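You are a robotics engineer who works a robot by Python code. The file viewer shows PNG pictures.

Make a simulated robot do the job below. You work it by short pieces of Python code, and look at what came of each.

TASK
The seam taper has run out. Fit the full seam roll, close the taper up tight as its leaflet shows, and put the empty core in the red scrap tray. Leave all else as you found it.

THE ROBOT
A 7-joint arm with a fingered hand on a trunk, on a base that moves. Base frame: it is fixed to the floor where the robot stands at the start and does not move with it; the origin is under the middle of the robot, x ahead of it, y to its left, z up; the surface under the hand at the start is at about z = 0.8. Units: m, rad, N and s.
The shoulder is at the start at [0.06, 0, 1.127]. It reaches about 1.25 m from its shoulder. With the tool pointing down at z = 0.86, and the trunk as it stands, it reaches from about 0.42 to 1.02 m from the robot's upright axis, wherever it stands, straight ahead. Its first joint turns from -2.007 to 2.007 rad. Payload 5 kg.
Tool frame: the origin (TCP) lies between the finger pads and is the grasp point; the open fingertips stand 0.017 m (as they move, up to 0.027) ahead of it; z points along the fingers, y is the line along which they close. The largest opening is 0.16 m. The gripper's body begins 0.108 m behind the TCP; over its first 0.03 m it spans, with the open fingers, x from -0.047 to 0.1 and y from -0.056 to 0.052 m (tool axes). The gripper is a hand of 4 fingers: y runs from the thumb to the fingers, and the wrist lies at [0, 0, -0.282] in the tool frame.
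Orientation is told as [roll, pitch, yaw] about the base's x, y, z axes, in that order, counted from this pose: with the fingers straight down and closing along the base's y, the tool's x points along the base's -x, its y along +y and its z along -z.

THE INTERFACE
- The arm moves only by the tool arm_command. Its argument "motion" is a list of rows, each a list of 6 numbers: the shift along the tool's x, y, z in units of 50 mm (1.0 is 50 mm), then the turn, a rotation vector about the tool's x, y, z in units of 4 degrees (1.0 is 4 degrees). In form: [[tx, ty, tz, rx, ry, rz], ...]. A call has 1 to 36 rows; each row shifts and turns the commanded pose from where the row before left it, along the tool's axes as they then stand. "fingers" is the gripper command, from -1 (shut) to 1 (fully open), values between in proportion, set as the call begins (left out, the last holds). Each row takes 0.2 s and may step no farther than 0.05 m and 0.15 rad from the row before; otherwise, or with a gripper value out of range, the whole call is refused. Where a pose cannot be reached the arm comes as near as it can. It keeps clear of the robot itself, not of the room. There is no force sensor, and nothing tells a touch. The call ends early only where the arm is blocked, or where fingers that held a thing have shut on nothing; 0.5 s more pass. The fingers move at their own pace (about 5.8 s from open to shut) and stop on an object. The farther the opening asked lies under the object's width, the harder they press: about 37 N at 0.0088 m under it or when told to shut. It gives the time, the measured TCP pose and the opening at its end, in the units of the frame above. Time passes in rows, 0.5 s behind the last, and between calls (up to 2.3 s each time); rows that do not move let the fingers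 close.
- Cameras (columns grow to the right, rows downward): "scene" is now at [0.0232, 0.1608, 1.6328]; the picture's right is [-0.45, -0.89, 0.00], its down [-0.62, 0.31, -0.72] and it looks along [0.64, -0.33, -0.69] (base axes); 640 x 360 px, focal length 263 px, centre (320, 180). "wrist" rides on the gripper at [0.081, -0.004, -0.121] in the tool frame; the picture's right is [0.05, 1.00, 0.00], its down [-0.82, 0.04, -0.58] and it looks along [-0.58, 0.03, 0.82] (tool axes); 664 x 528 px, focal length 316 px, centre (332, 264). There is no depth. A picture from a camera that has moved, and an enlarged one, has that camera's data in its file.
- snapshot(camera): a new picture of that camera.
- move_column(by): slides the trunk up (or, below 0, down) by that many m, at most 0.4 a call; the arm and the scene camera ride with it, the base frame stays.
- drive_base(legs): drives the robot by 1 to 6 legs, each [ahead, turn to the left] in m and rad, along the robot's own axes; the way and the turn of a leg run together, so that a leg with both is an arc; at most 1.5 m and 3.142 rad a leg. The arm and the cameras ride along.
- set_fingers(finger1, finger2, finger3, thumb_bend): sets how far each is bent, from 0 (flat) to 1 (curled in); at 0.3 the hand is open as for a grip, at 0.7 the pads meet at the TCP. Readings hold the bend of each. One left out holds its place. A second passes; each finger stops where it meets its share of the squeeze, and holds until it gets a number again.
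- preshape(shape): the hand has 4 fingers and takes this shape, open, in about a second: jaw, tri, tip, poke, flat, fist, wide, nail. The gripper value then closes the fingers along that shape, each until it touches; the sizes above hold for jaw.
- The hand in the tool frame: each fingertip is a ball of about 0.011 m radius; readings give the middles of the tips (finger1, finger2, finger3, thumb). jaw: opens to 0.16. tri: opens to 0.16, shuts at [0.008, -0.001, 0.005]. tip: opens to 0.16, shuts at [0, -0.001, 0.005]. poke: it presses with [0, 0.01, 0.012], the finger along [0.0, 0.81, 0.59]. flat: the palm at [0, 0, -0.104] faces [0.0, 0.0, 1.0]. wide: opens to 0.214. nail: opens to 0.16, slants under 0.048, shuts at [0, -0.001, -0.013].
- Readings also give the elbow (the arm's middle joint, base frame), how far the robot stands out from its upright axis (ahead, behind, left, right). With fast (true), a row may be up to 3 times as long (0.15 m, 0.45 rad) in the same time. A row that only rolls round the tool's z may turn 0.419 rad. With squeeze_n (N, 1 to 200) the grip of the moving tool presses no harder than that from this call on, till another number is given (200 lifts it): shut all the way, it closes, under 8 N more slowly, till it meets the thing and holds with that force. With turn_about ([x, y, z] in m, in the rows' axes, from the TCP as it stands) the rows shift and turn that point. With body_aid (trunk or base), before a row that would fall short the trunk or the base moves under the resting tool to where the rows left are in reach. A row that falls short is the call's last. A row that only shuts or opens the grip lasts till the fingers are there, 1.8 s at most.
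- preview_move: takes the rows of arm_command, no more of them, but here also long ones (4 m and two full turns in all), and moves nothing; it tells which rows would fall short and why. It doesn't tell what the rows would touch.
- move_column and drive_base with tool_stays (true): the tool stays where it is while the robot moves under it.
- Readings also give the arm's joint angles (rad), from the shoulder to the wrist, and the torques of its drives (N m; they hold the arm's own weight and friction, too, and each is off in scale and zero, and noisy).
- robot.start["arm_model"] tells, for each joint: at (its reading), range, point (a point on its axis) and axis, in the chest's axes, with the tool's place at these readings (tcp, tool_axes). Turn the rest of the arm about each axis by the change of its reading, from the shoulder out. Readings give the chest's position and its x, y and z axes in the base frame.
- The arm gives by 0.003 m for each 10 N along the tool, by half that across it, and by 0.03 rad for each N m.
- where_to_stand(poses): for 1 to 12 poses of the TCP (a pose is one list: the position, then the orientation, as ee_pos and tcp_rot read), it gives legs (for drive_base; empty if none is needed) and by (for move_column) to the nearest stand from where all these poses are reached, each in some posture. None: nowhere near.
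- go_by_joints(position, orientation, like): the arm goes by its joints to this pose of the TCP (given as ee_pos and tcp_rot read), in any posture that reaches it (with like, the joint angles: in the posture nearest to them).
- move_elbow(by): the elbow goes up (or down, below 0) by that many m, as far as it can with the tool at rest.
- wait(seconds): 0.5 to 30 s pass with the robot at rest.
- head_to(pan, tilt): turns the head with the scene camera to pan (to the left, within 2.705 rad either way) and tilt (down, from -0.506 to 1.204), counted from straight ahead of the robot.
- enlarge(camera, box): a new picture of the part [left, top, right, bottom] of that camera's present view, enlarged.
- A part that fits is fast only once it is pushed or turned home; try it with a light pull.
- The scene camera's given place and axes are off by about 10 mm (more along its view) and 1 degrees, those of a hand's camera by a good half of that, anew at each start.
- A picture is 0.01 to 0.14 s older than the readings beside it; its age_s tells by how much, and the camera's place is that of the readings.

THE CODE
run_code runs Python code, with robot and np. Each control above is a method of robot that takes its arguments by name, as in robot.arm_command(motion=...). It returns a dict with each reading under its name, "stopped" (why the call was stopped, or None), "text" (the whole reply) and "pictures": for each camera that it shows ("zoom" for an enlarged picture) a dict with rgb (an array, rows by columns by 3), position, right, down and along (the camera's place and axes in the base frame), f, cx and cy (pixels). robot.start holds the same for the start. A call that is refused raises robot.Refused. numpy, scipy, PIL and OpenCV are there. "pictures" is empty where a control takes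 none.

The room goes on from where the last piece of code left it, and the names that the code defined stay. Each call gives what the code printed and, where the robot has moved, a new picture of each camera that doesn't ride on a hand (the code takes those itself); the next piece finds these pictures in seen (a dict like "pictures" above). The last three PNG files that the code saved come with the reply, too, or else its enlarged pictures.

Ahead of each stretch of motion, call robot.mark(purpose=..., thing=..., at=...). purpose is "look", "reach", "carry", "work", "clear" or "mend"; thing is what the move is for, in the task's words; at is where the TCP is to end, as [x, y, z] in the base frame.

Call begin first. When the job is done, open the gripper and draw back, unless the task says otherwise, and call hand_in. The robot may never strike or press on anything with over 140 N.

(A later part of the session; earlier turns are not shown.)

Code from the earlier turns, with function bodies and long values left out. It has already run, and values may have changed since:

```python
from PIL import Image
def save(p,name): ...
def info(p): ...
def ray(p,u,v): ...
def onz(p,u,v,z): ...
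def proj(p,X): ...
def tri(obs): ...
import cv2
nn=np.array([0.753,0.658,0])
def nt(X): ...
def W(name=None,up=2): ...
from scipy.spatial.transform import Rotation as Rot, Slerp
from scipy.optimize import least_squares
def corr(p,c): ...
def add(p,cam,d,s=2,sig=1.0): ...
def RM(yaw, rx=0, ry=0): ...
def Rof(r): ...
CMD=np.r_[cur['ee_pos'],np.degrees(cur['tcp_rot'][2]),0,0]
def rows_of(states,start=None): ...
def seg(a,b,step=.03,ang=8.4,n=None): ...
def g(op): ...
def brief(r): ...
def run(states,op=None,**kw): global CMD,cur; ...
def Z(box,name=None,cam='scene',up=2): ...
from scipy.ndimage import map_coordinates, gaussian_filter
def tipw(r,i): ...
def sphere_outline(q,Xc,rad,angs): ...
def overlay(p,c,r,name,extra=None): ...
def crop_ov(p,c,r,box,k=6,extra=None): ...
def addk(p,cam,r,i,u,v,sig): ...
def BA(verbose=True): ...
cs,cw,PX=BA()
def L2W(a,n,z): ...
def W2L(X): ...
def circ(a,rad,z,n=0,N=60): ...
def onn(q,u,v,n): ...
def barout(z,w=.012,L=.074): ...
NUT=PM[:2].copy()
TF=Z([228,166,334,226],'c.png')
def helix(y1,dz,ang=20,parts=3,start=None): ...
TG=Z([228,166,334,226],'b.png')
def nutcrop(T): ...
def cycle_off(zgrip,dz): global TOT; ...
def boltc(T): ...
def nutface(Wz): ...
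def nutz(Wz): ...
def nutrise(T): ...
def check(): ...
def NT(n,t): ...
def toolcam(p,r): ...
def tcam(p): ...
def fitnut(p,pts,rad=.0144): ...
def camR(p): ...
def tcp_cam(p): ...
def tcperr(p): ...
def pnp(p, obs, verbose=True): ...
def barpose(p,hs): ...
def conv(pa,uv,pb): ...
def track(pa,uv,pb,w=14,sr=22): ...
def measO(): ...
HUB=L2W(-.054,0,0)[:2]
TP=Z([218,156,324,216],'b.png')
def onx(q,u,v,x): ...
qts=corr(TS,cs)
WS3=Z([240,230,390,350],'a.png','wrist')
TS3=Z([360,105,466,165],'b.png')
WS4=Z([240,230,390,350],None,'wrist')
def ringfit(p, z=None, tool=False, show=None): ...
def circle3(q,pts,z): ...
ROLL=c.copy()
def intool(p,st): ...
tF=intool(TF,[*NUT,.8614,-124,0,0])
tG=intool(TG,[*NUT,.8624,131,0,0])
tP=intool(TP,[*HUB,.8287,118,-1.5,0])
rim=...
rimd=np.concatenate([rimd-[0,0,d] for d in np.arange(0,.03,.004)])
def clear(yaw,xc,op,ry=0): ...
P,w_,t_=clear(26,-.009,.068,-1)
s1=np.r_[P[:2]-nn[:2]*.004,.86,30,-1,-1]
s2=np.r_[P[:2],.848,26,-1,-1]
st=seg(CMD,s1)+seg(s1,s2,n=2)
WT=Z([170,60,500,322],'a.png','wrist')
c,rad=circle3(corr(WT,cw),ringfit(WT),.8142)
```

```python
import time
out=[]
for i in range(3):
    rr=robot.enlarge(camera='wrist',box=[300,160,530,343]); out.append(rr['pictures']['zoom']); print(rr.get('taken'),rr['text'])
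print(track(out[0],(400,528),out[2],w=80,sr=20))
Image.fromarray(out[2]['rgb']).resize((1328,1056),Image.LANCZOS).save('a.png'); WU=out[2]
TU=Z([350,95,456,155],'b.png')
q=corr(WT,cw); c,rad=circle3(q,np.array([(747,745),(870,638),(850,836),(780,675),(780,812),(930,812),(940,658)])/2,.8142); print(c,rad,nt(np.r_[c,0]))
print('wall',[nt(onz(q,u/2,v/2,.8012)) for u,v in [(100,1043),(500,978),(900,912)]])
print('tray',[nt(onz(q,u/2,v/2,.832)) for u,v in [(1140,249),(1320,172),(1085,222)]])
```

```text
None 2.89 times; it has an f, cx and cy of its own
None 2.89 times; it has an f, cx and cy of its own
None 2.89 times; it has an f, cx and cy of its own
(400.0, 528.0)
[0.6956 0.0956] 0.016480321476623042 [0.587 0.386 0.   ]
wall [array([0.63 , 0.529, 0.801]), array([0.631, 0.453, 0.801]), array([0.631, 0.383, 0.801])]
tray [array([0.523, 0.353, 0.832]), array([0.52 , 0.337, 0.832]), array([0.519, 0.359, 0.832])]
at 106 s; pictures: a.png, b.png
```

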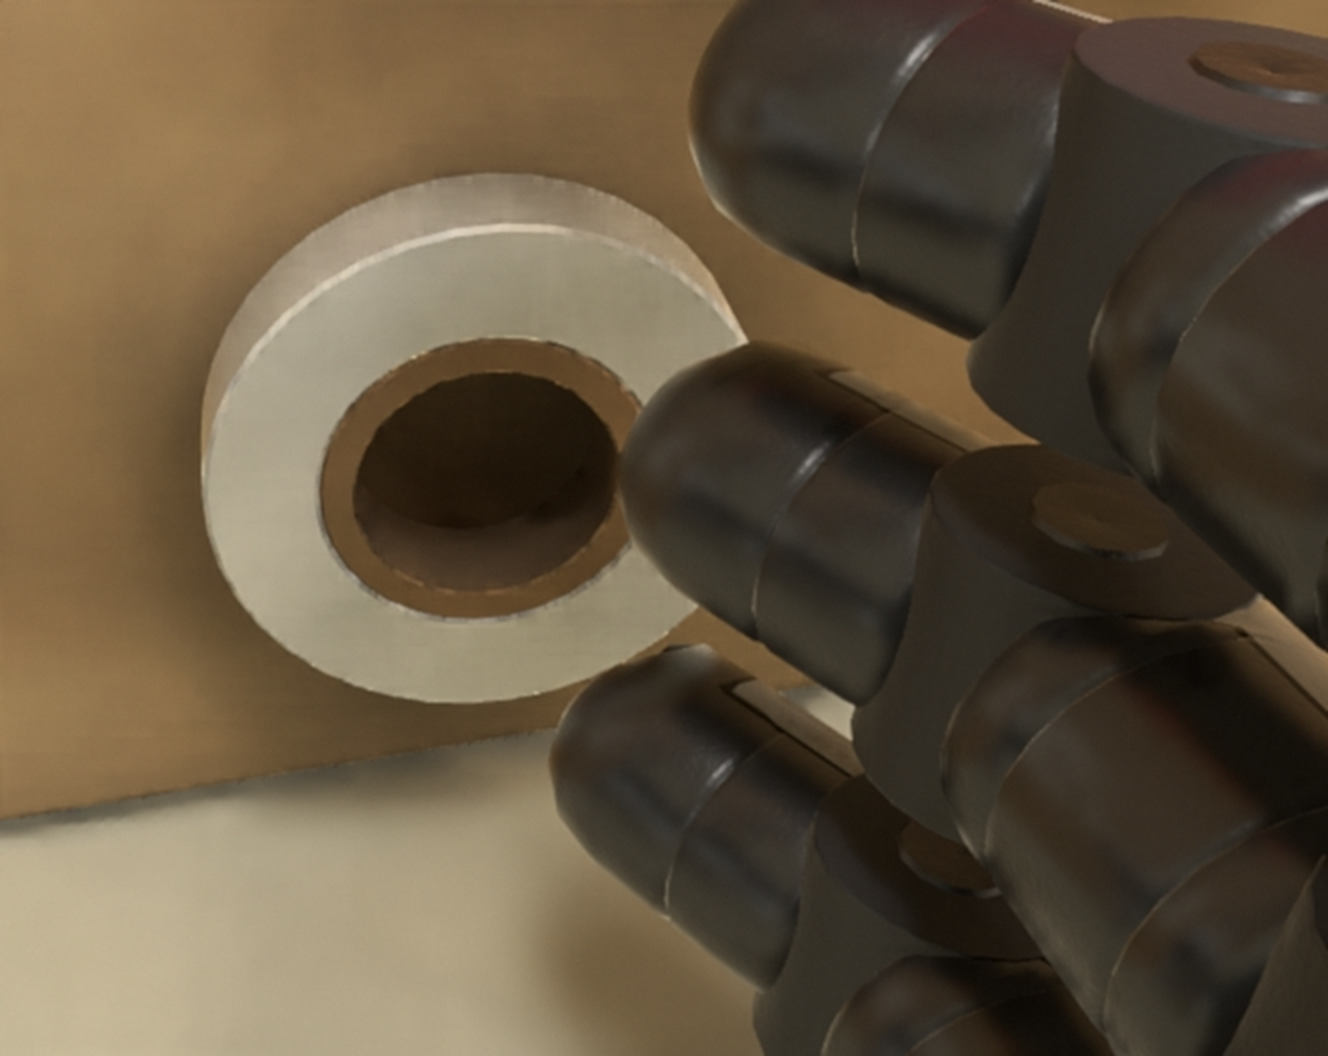

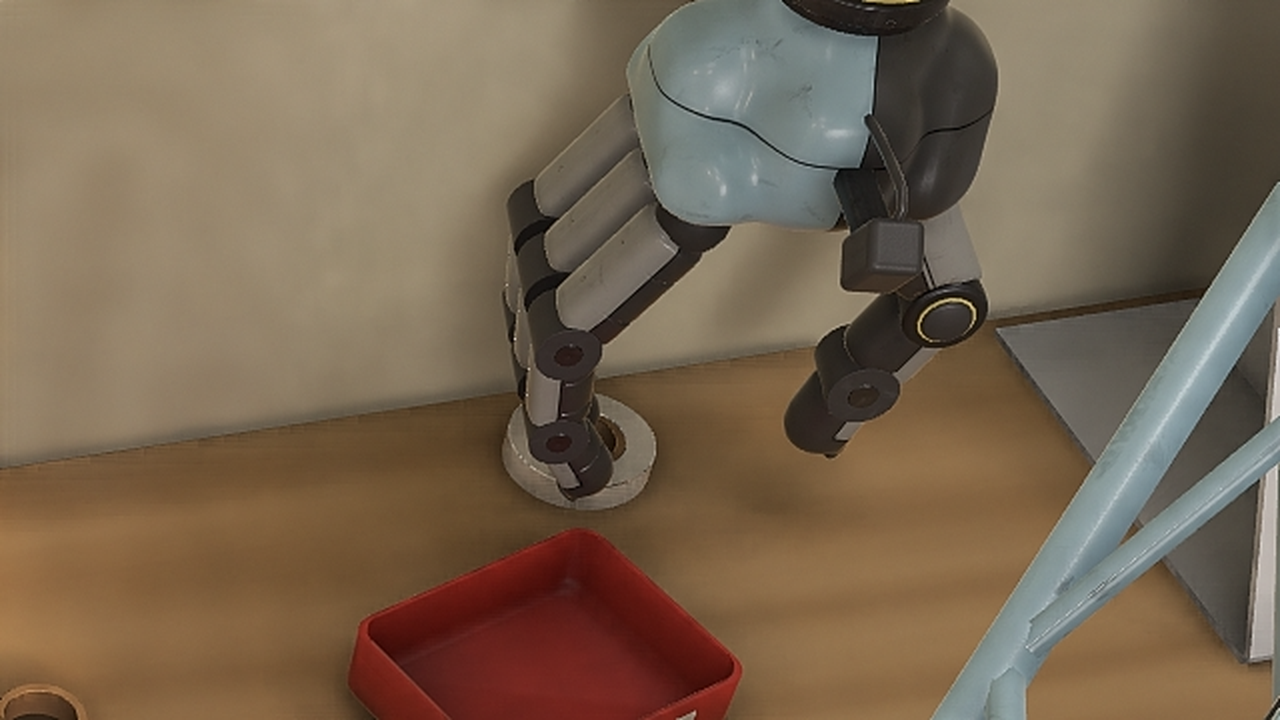

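```python
c2,rad=circle3(corr(WU,cw),np.array([(320,490),(500,338),(470,620),(375,385),(365,582),(590,582),(600,368)])/2,.8142); print(c2,rad)
ROLL=(c+c2)/2
Rr=RM(51,-1,-15); PRr=np.r_[ROLL,0]-(Rr@[0,0,.005])*[1,1,0]+[0,0,.8175]; print(PRr)
robot.mark(purpose='reach',thing='full seam roll',at=list(PRr))
s1=np.r_[PRr[:2]-nn[:2]*.012,.868,51,-1,-15]
st=seg(CMD,s1,n=4)
for s in st:
    R=RM(*s[3:]); print(round(1e3*min(.630-(s[:3]+R@np.array(v))@nn for v in [(-.066,.006,-.125),(-.066,-.009,-.125),(-.043,.08,-.055),(-.043,.07,-.02),(-.041,.045,.006),(-.05,.045,-.11),(-.017,-.083,-.058)]),1),end=' ')
print(robot.preview_move(motion=rows_of(st))['text'])
r=run(st)
r=robot.preshape(shape='tip'); print(r['text']); cur=r
WT=W('a.png'); tcperr(WT)
TT=Z([350,95,456,155],'b.png')
```

```text
[0.6956 0.0956] 0.016421029045469476
[0.6948 0.0945 0.8175]
11.7 15.9 19.9 23.7 every row is in reach
fingertips at the last pose, as now bent (base frame): [[0.634, 0.093, 0.855], [0.651, 0.116, 0.863], [0.67, 0.139, 0.871], [0.722, 0.059, 0.863]]
t 107.6 stop None pos [0.6863 0.0865 0.8682] err mm [ 0.5 -0.1  0.2] rot [0.012, -0.265] yaw 51.0 (0.11) open 0.0677
   tips [[0.0298, 0.0433, 0.0067], [-0.0004, 0.0454, 0.0062], [-0.0303, 0.0451, 0.006], [-0.0002, -0.0458, 0.0037]] 
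   q [1.548, 1.065, 0.859, 1.433, -0.764, 0.799, -1.883] tq [-1.69, -46.53, 19.18, -13.41, -0.14, -0.79, 0.17]
time: 108.5
ee_pos: [0.6866, 0.086, 0.8682]
tcp_rot: [0.014, -0.265, 0.886]
opening: 0.1592
shape: tip
bend: [0.07, 0.31, 0.08, 0.31]
fingertips: [[0.0304, 0.1179, -0.0092], [0.0008, 0.0876, 0.0075], [-0.0301, 0.1159, -0.0082], [-0.0008, -0.09, 0.0049]]
joint angles: [1.55, 1.065, 0.86, 1.431, -0.763, 0.799, -1.883]
joint torques: [-2.05, -47.04, 20.9, -13.4, -0.17, -0.68, 0.17]
elbow: [0.2923, -0.1948, 1.3455]
trunk travel left (down, up): [-0.482, 0.508]
robot x, y, heading: [-0.1594, -0.103, 1.141]
stands out: [0.59, 0.31, 0.35, 0.8]
chest position: [-0.1606, -0.1026, 1.1287]
chest axes: [[0.4126, 0.9109, 0.0], [-0.9109, 0.4126, 0.0003], [0.0003, -0.0001, 1.0]]
head pan, tilt: [-0.651, 0.901]
   cam-tcp [0.687  0.0876 0.8675] err mm [ 1.1  1.  -0.5] rot err deg (tool axes) [ 0.16 -0.14 -0.05]
at 108 s; pictures: scene, a.png, b.png
```

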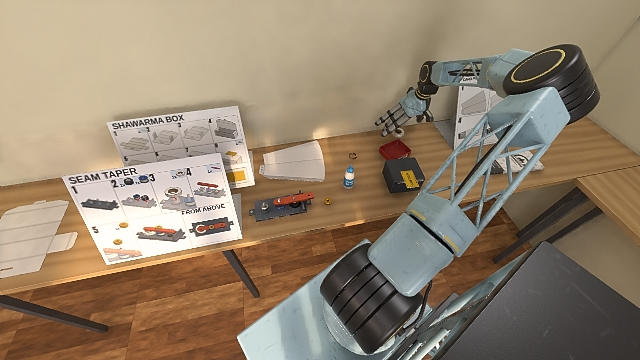

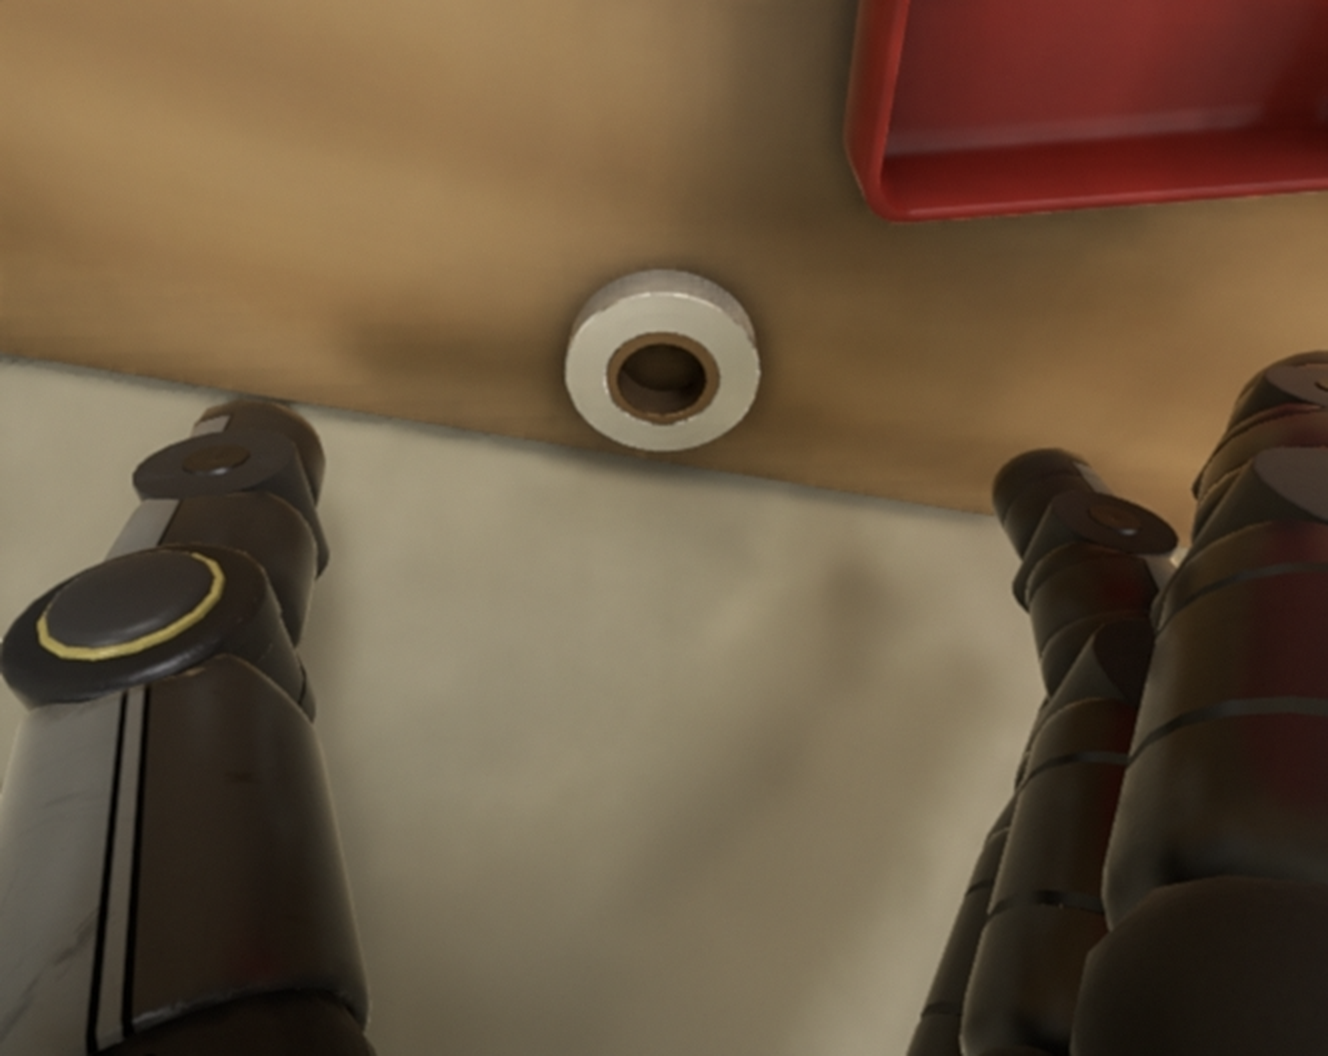

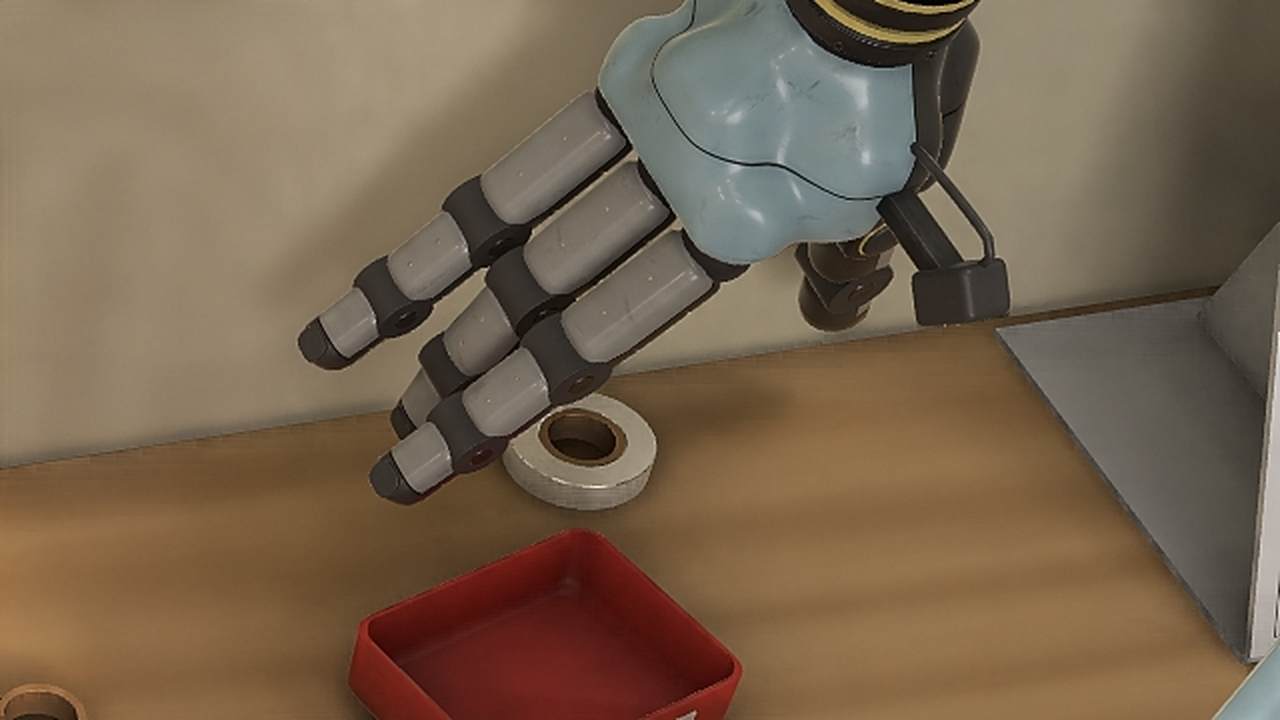

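```python
s1=np.r_[PRr[:2],.845,51,-1,-15]; s2=np.r_[PRr[:2],.8225,51,-1,-15]
r=run(seg(CMD,s1,n=5)+seg(s1,s2,n=7),op=0.074)
WT=Z([200,130,460,337],'a.png','wrist'); X=tcperr(WT)
TT=Z([350,95,456,155],'b.png')
```

```text
t 111.4 stop None pos [0.6948 0.0939 0.8221] err mm [-0.  -0.6 -0.4] rot [0.014, -0.263] yaw 51.0 (-0.24) open 0.0745
   tips [[0.0295, 0.1237, -0.0146], [-0.0004, 0.0466, 0.0062], [-0.0306, 0.1244, -0.0151], [0.0, -0.0488, 0.0042]] 
   q [1.518, 1.131, 0.836, 1.396, -0.801, 0.768, -1.869] tq [-2.85, -48.96, 20.07, -12.87, -0.05, -0.83, 0.13]
   cam-tcp [0.696  0.0939 0.8224] err mm [ 1.1 -0.6 -0.1] rot err deg (tool axes) [ 0.27 -0.2   0.01]
at 111 s; pictures: scene, a.png, b.png
```

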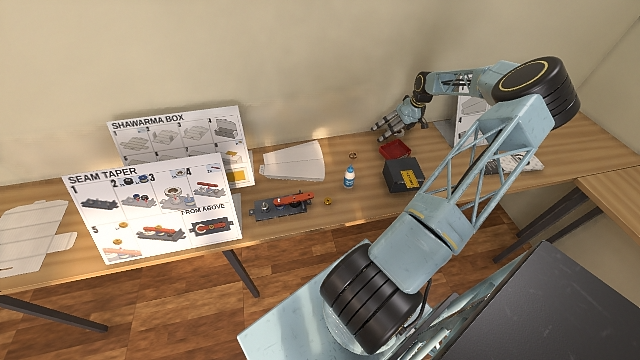

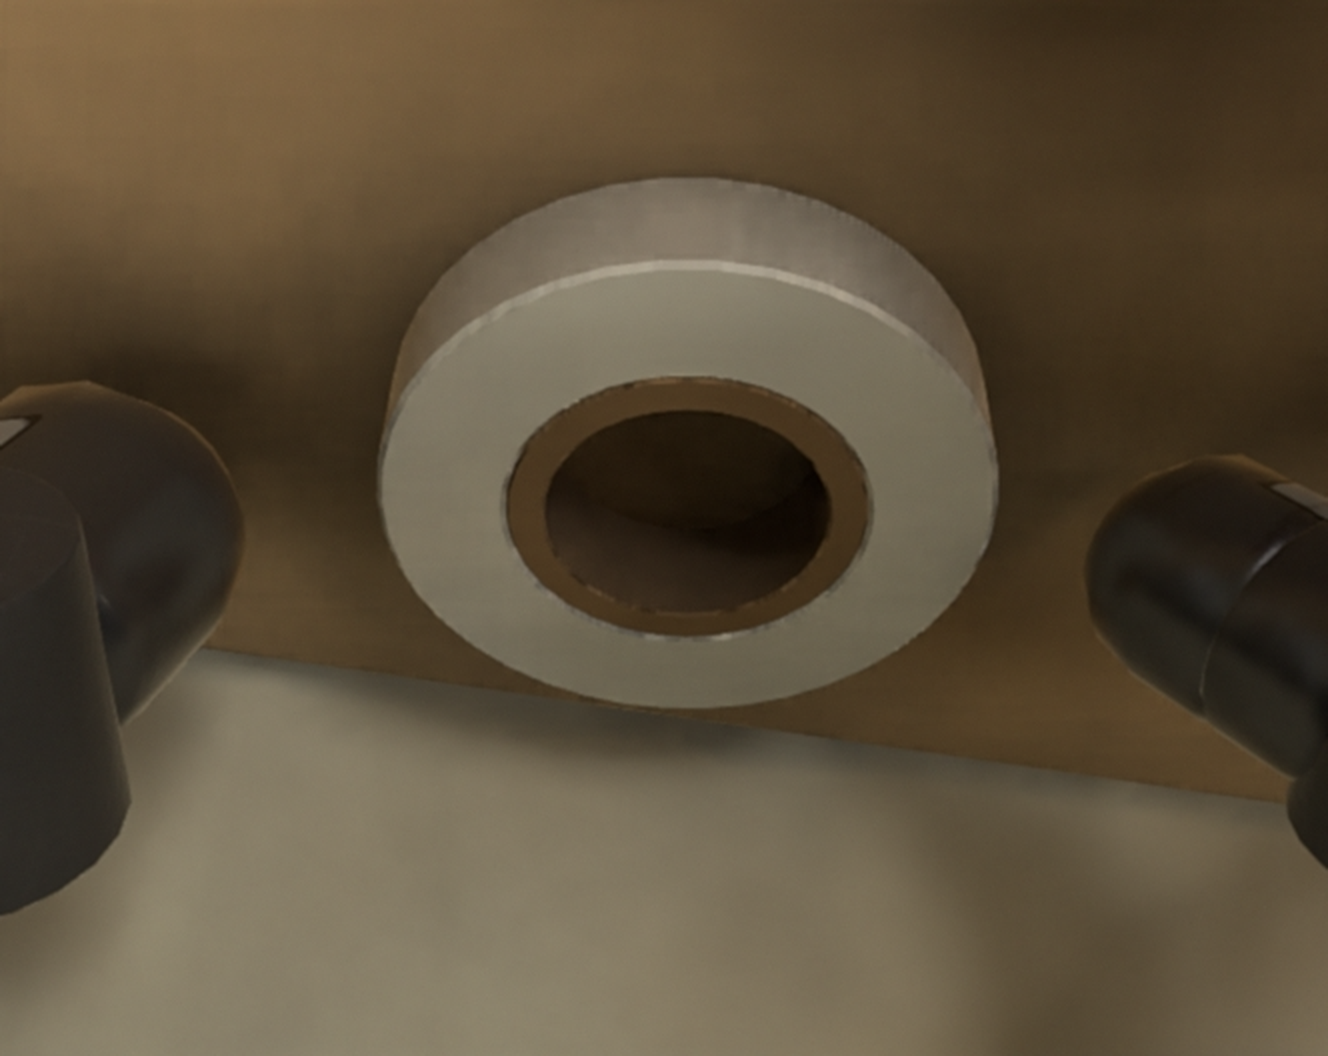

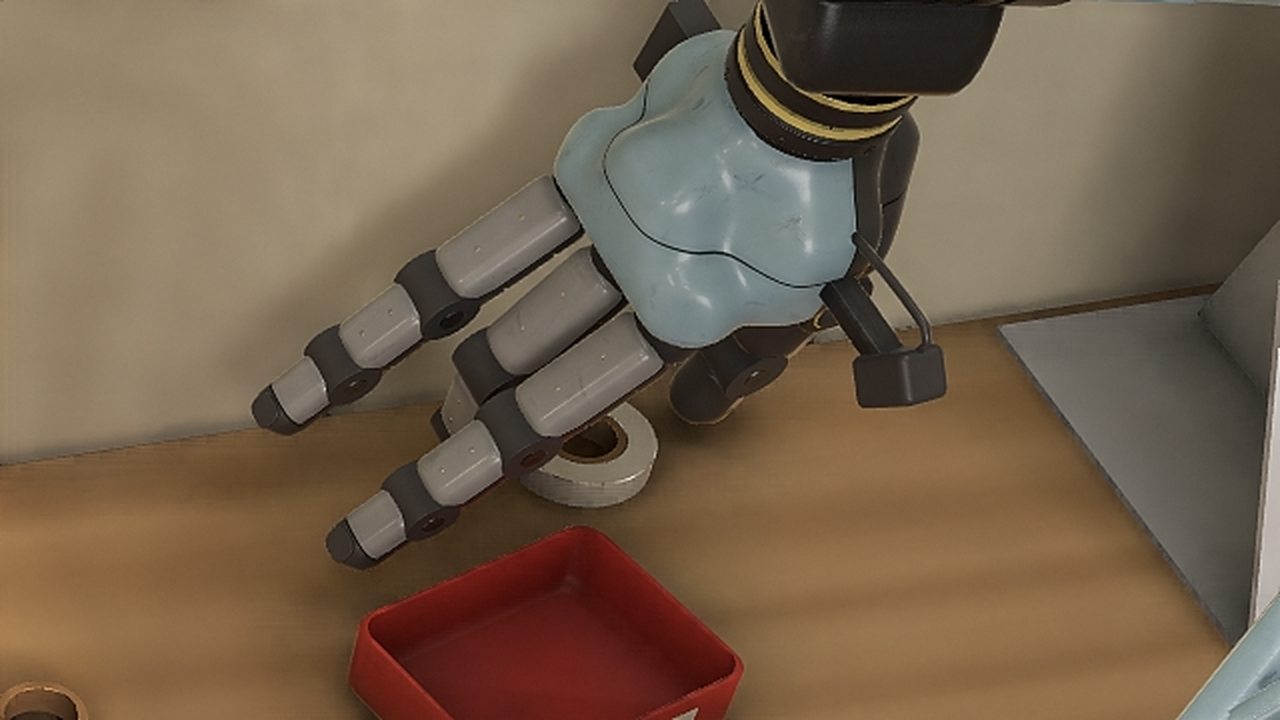

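```python
def edgepts(p,cxy,ab,N=72,rng=(.88,1.12),feat='sat',angs=None):
    im=gaussian_filter(p['rgb'].astype(float),(1,1,0)); f=(im[...,0]-im[...,2])/(im[...,0]+1) if feat=='sat' else -im.mean(2)
    out=[]
    for t in (np.linspace(0,2*np.pi,N,endpoint=False) if angs is None else angs):
        k=np.linspace(*rng,97); u=cxy[0]/2+k*ab[0]/2*np.cos(t); v=cxy[1]/2+k*ab[1]/2*np.sin(t)
        s=map_coordinates(f,[v-.5,u-.5],order=3); i=np.argmin(np.gradient(s)); out.append((u[i],v[i]))
    return np.array(out)
def ringpose(p,pts,rad=.0164,x0=(0,0,.004,0,.26)):
    q=tcam(p); D=np.array([ray(q,u,v)[1] for u,v in pts]); o=q['position']
    def res(x):
        n=Rot.from_rotvec([x[3],x[4],0]).apply([0,0,1]); t=((x[:3]-o)@n)/(D@n); return (np.linalg.norm(o+D*t[:,None]-x[:3],axis=1)-rad)*1e3
    s=least_squares(res,x0,x_scale=[.001]*3+[.05]*2,loss='soft_l1',f_scale=.1); print('ring centre mm',np.round(s.x[:3]*1e3,2),'tilt',np.round(np.degrees(s.x[3:]),2),'mad',np.median(np.abs(s.fun))); return s.x
pts=edgepts(WT,(688,507),(180,130)); xr=ringpose(WT,pts)
X,R=tcp_cam(WT); print(X+R@xr[:3]); c,rad=circle3(corr(WT,cw),pts,.8142); print(c,rad)
d=c-(X+R@[0,0,.005])[:2]; print(d)
s=CMD.copy(); s[:2]+=np.clip(d,-.003,.003); s[2]=.8172
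r=run(seg(CMD,s,n=2))
robot.mark(purpose='carry',thing='full seam roll',at=[*HUB,0.831])
r=run([CMD.copy()],op=0.046,squeeze_n=12)
WV=Z([200,130,460,337],'a.png','wrist'); X=tcperr(WV)
s=CMD.copy(); s[2]+=.012
r=run(seg(CMD,s,n=4))
WV=Z([200,130,460,337],'b.png','wrist'); X=tcperr(WV)
TT=Z([350,95,456,155],'c.png')
```

```text
ring centre mm [ 1.34  0.99 10.01] tilt [ 0.86 15.08] mad 0.03869399068655299
[0.6959 0.0957 0.8124]
[0.6948 0.0942] 0.016129742979237145
[-0.0019 -0.0008]
t 112.0 stop None pos [0.6943 0.094  0.8189] err mm [1.4 0.3 1.7] rot [0.009, -0.264] yaw 51.0 (-0.06) open 0.0745
   tips [[0.0313, 0.1247, -0.0154], [-0.0004, 0.0466, 0.0062], [-0.0306, 0.1244, -0.0151], [0.0, -0.0488, 0.0042]] 
   q [1.517, 1.131, 0.831, 1.4, -0.805, 0.759, -1.866] tq [-3.53, -45.22, 16.93, -9.22, 0.16, -0.27, 0.05]
t 113.5 stop None pos [0.6947 0.0938 0.8199] err mm [1.8 0.1 2.7] rot [0.011, -0.262] yaw 51.0 (-0.18) open 0.0485
   tips [[0.0299, 0.115, -0.0069], [-0.0002, 0.0323, 0.0064], [-0.0299, 0.1145, -0.0058], [-0.0004, -0.0388, 0.0049]] 
   q [1.515, 1.131, 0.829, 1.398, -0.805, 0.764, -1.866] tq [-3.07, -44.56, 18.99, -8.63, 0.33, 0.0, 0.11]
   cam-tcp [0.6954 0.0922 0.8201] err mm [ 2.5 -1.5  2.9] rot err deg (tool axes) [ 0.47 -0.05  0.01]
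t 114.8 stop None pos [0.6936 0.0934 0.8291] err mm [ 0.7 -0.3 -0.1] rot [0.021, -0.26] yaw 51.0 (-0.12) open 0.0485
   tips [[0.0296, 0.0958, 0.0036], [-0.0001, 0.033, 0.0064], [-0.0297, 0.0956, 0.0039], [-0.0004, -0.0388, 0.0049]] 
   q [1.522, 1.124, 0.841, 1.396, -0.791, 0.78, -1.876] tq [-3.27, -47.96, 20.11, -13.57, 0.23, -0.5, 0.19]
   cam-tcp [0.6952 0.0924 0.8286] err mm [ 2.2 -1.3 -0.6] rot err deg (tool axes) [-0.2   0.19  0.16]
at 115 s; pictures: scene, a.png, b.png, c.png
```

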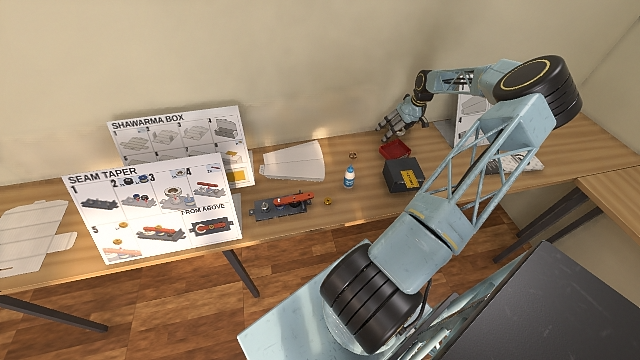

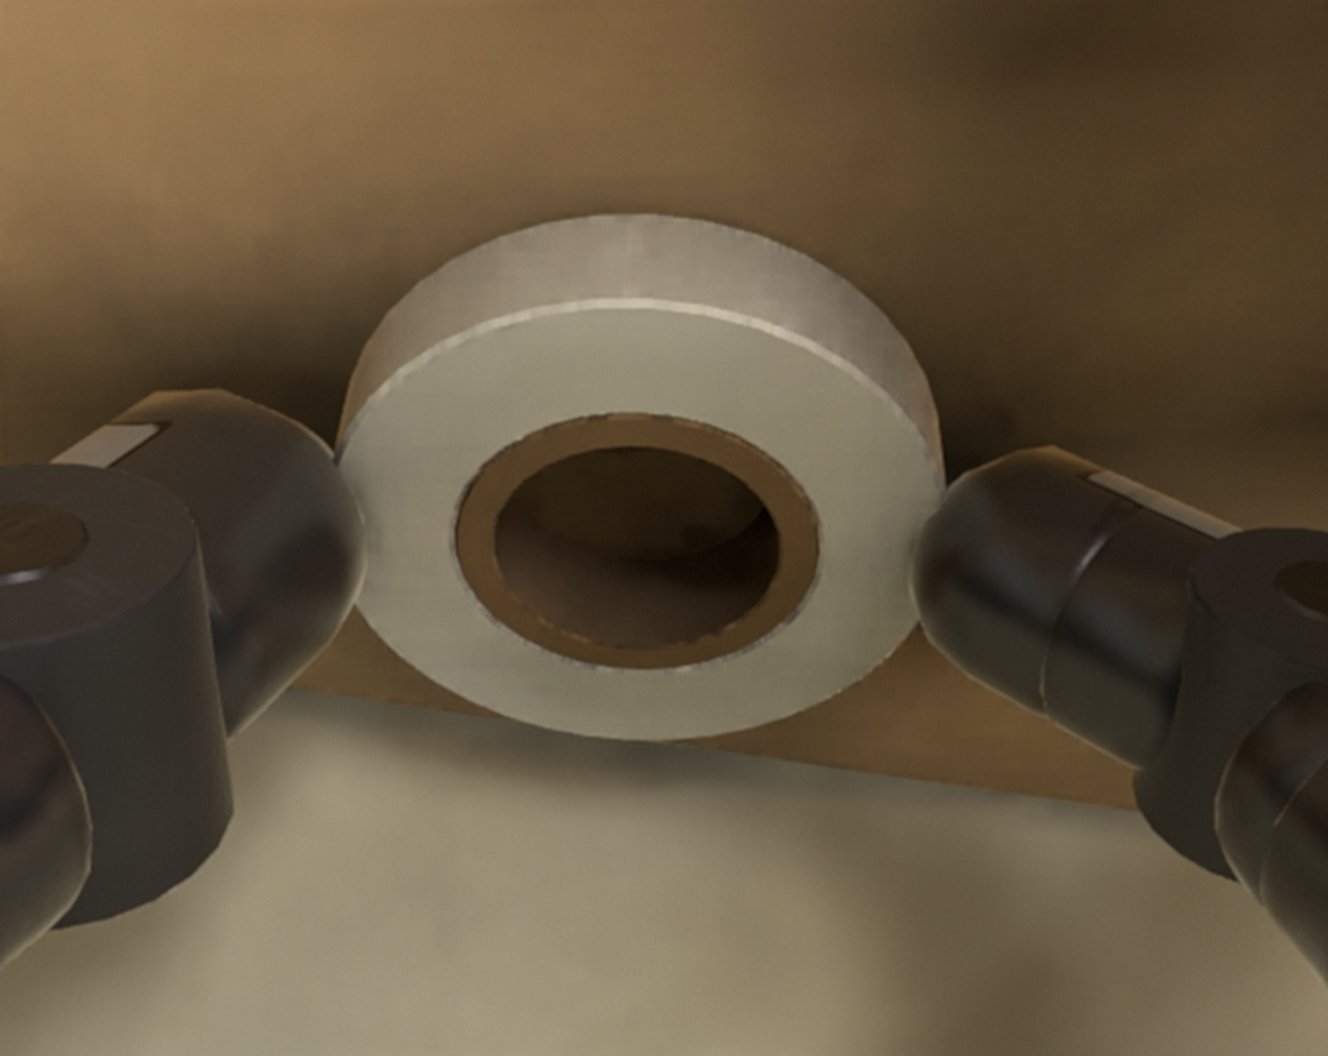

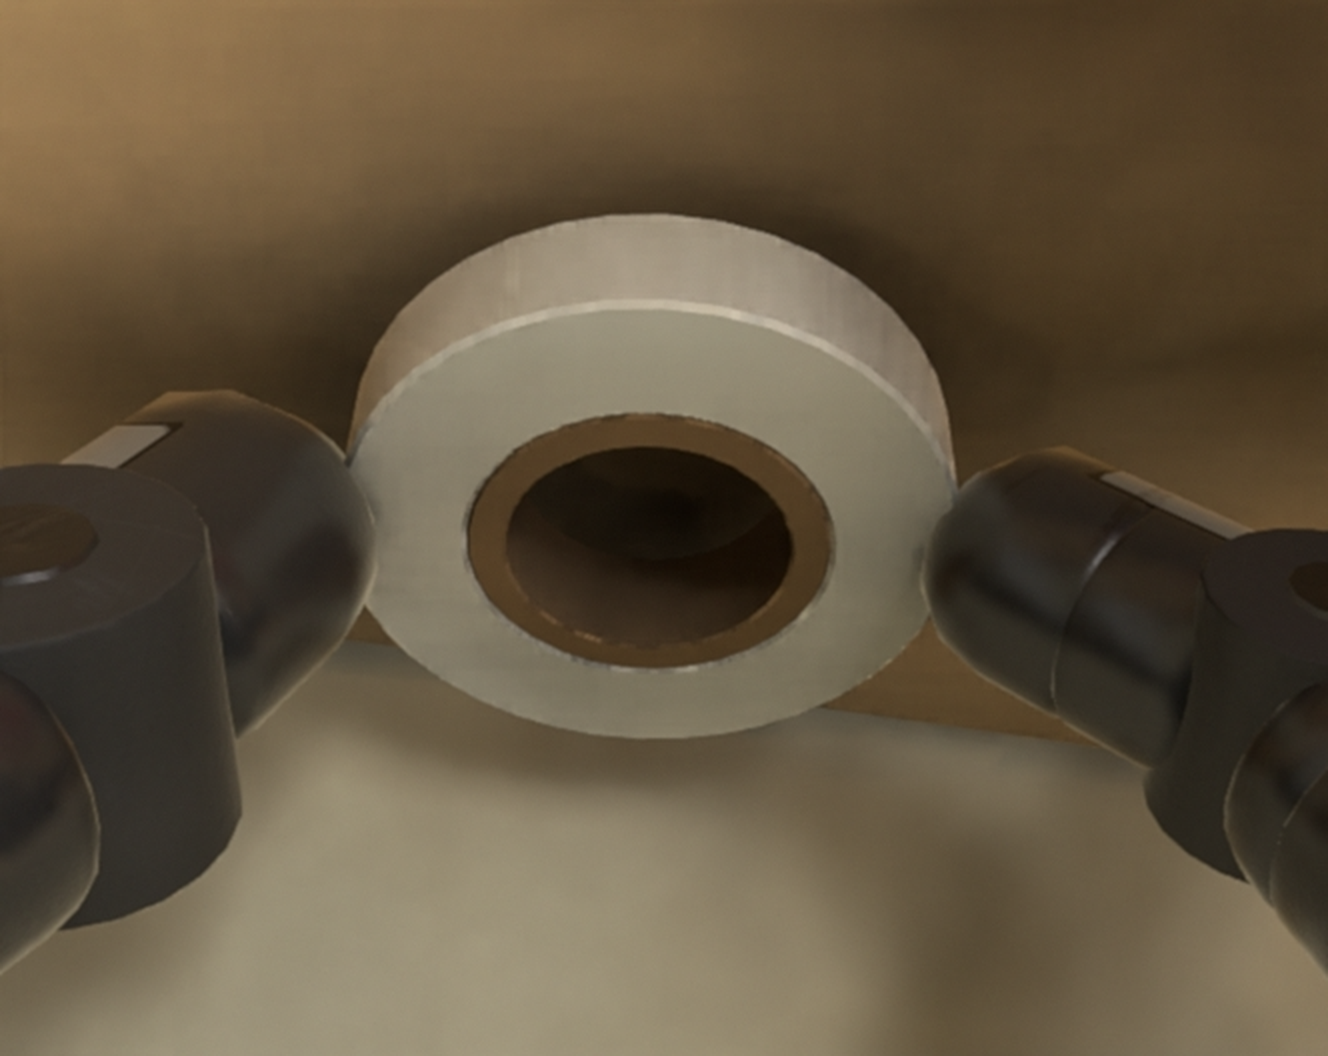

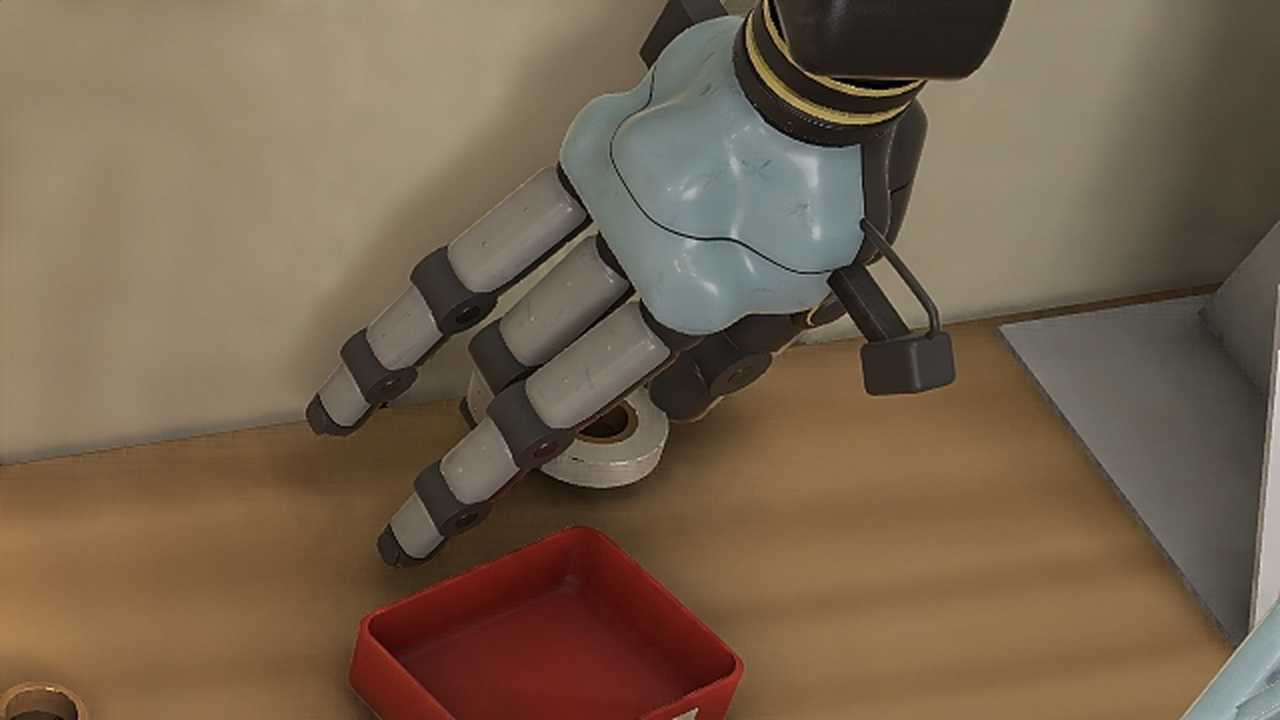

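```python
xr=ringpose(WV,edgepts(WV,(650,541),(182,129)))
s1=np.r_[NT(.575,.385),.87,53,-1,-15]; s2=np.r_[NT(.54,.2),.885,70,-1,-15]; s3=np.r_[NT(.48,-.03),.89,95,-1,-15]; s4=np.r_[NT(.315,-.23),.892,126,-1,-15]
Rh=RM(128,-1,-15); Ph=np.r_[HUB,0]-(Rh@xr[:3])*[1,1,0]
s5=np.r_[Ph[:2],.875,128,-1,-15]
st=seg(CMD,s1,step=.012)+seg(s1,s2,step=.035)+seg(s2,s3,step=.04)+seg(s3,s4,step=.036)+seg(s4,s5,step=.012)
print(len(st),robot.preview_move(motion=rows_of(st))['text'])
r=run(st)
WX=Z([170,10,500,340],'a.png','wrist'); tcperr(WX)
WX2=Z([200,130,460,337],'b.png','wrist')
TX=Z([218,156,324,216],'c.png')
```

```text
ring centre mm [-0.98 -2.33  7.51] tilt [ 0.74 15.34] mad 0.0379829482616955
27 every row is in reach
fingertips at the last pose, as now bent (base frame): [[0.002, 0.3, 0.866], [0.034, 0.362, 0.871], [-0.033, 0.345, 0.881], [0.091, 0.406, 0.871]]
t 120.7 stop None pos [0.0611 0.3794 0.8774] err mm [ 0.4 -1.2  2.4] rot [0.02, -0.263] yaw 128.0 (-0.23) open 0.0479
   tips [[0.0302, 0.0952, 0.0053], [-0.0001, 0.033, 0.0064], [-0.0304, 0.0937, 0.004], [-0.0007, -0.038, 0.0042]] 
   q [1.094, 0.789, 1.127, 2.36, -1.026, 0.524, -1.861] tq [-1.32, -27.98, 16.02, -8.79, 0.05, -0.57, -0.02]
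   cam-tcp [0.0628 0.38   0.876 ] err mm [ 2.1 -0.6  1. ] rot err deg (tool axes) [-0.09 -0.06 -0.02]
at 121 s; pictures: scene, a.png, b.png, c.png
```

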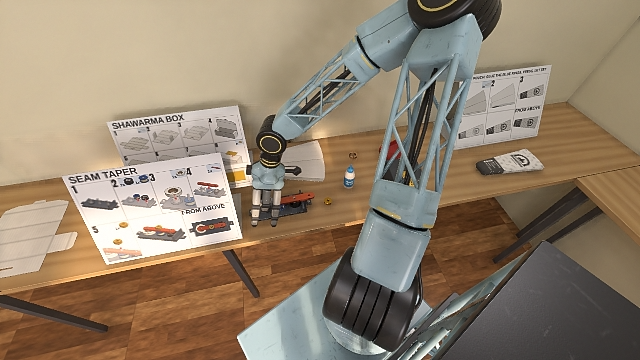

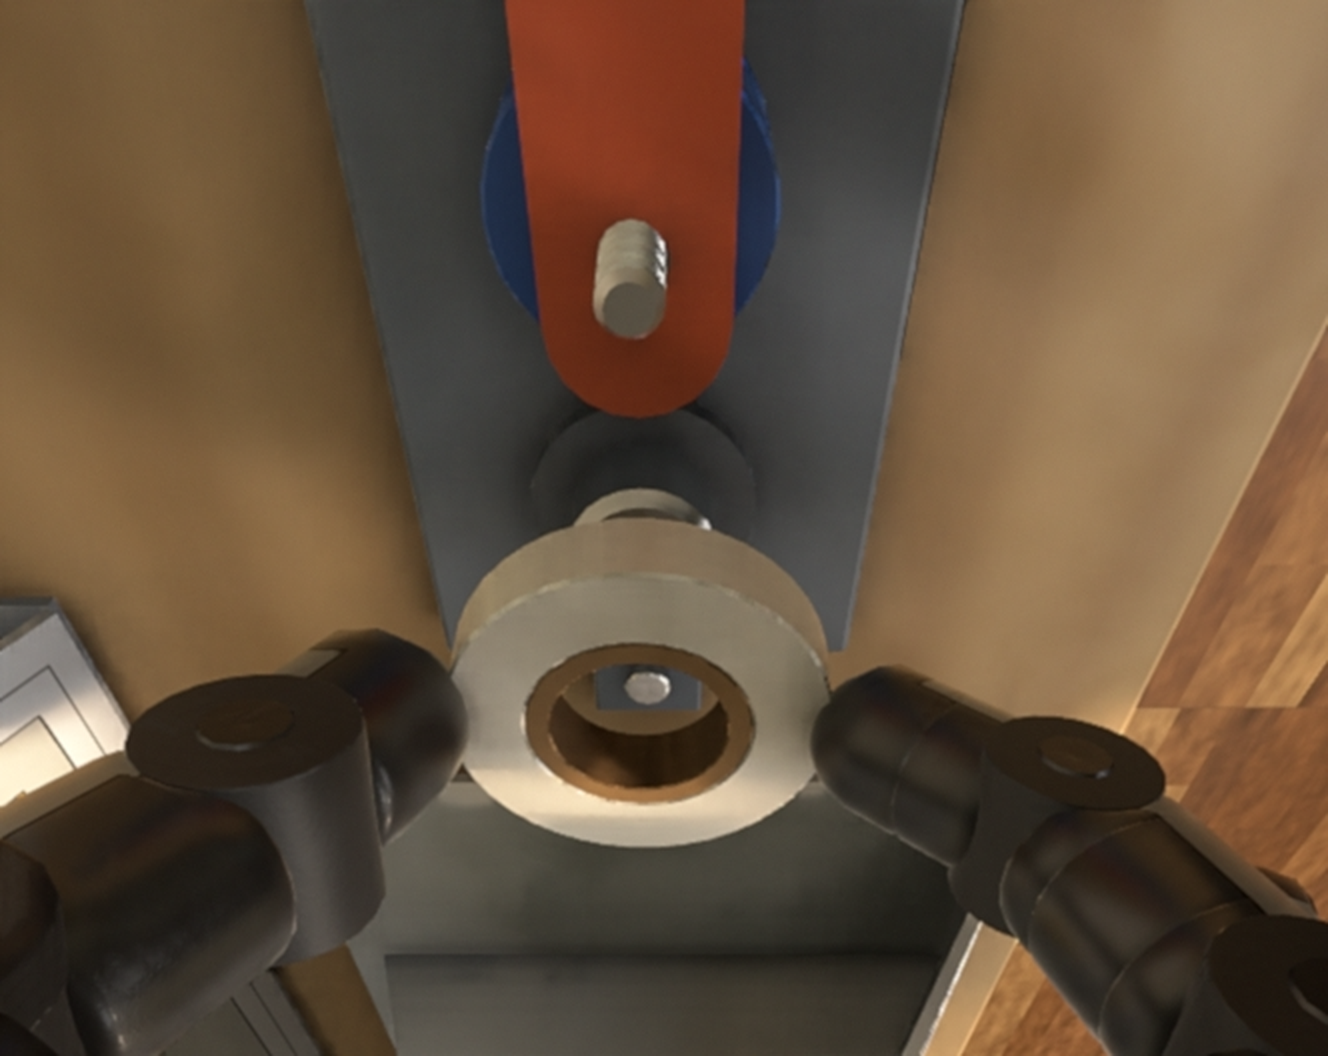

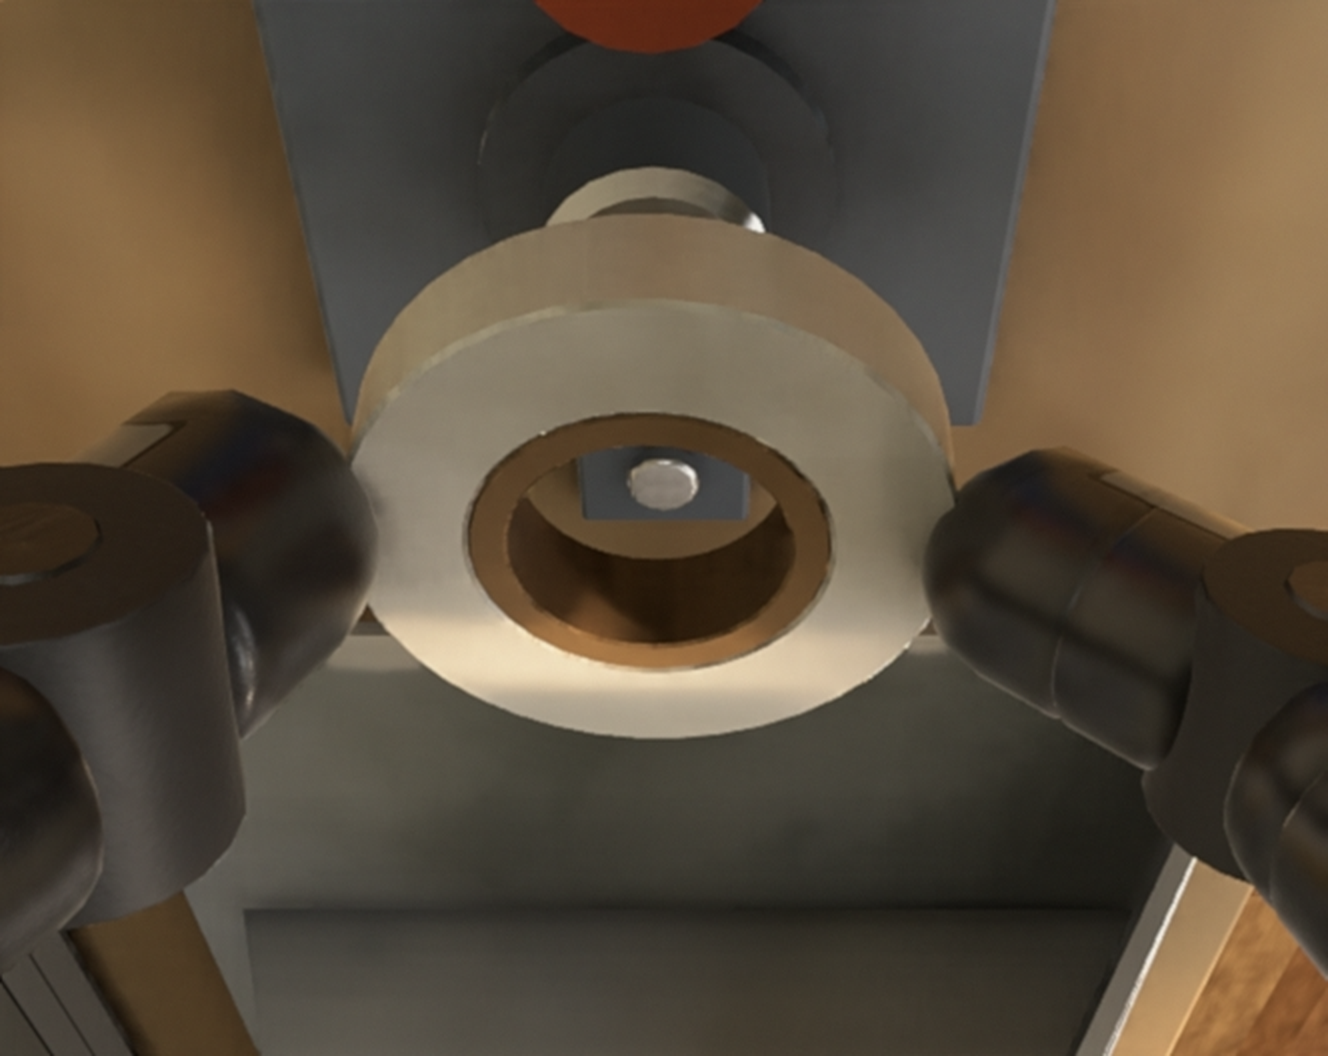

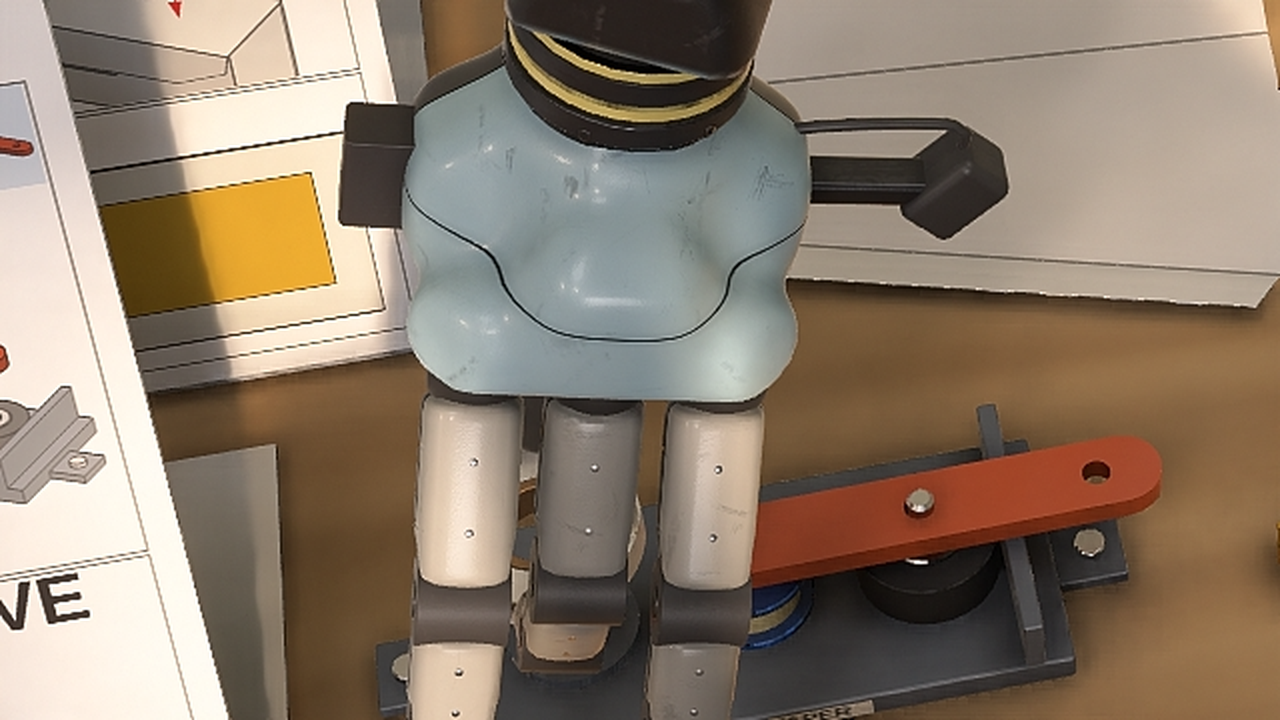

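```python
xr=ringpose(WX2,edgepts(WX2,(650,541),(182,129)),rad=.0162)
X,R=pnp(WX,dict(pinM=(630,310),boltL=(647,686),c2=(847,650)))
rc=X+R@xr[:3]; print('roll top centre',W2L(rc),'normal',R@Rot.from_rotvec([xr[3],xr[4],0]).apply([0,0,1]))
s=CMD.copy(); s[:2]+=0.7*(HUB-rc[:2]); s[2]=.851
r=run(seg(CMD,s,step=.006))
WX=Z([170,10,500,340],'a.png','wrist'); tcperr(WX)
WX2=Z([200,130,460,337],'b.png','wrist')
```

```text
ring centre mm [-0.24 -2.3   6.23] tilt [-0.38 14.97] mad 0.056027674365128136
   pnp tcp [0.0606 0.3809 0.876 ] local [-0.0515 -0.0022  0.876 ] err mm [-0.1  0.3  1. ] rot [-0.04 -0.06  0.02] res [ 1.   0.3  0.1  0.9 -1.6 -1. ]
roll top centre [-0.0533  0.0001  0.87  ] normal [-0.0203 -0.0138 -0.9997]
t 122.1 stop None pos [0.0608 0.3813 0.8524] err mm [0.5 0.4 1.4] rot [0.021, -0.263] yaw 128.0 (-0.23) open 0.0479
   tips [[0.0302, 0.0952, 0.0053], [-0.0001, 0.033, 0.0064], [-0.0304, 0.0937, 0.004], [-0.0007, -0.038, 0.0042]] 
   q [1.035, 0.806, 1.045, 2.358, -1.091, 0.473, -1.813] tq [-2.41, -29.49, 15.99, -6.83, -0.13, -0.75, -0.11]
   cam-tcp [0.0612 0.3827 0.8524] err mm [0.9 1.7 1.4] rot err deg (tool axes) [-0.13 -0.16  0.09]
at 122 s; pictures: scene, a.png, b.png
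```

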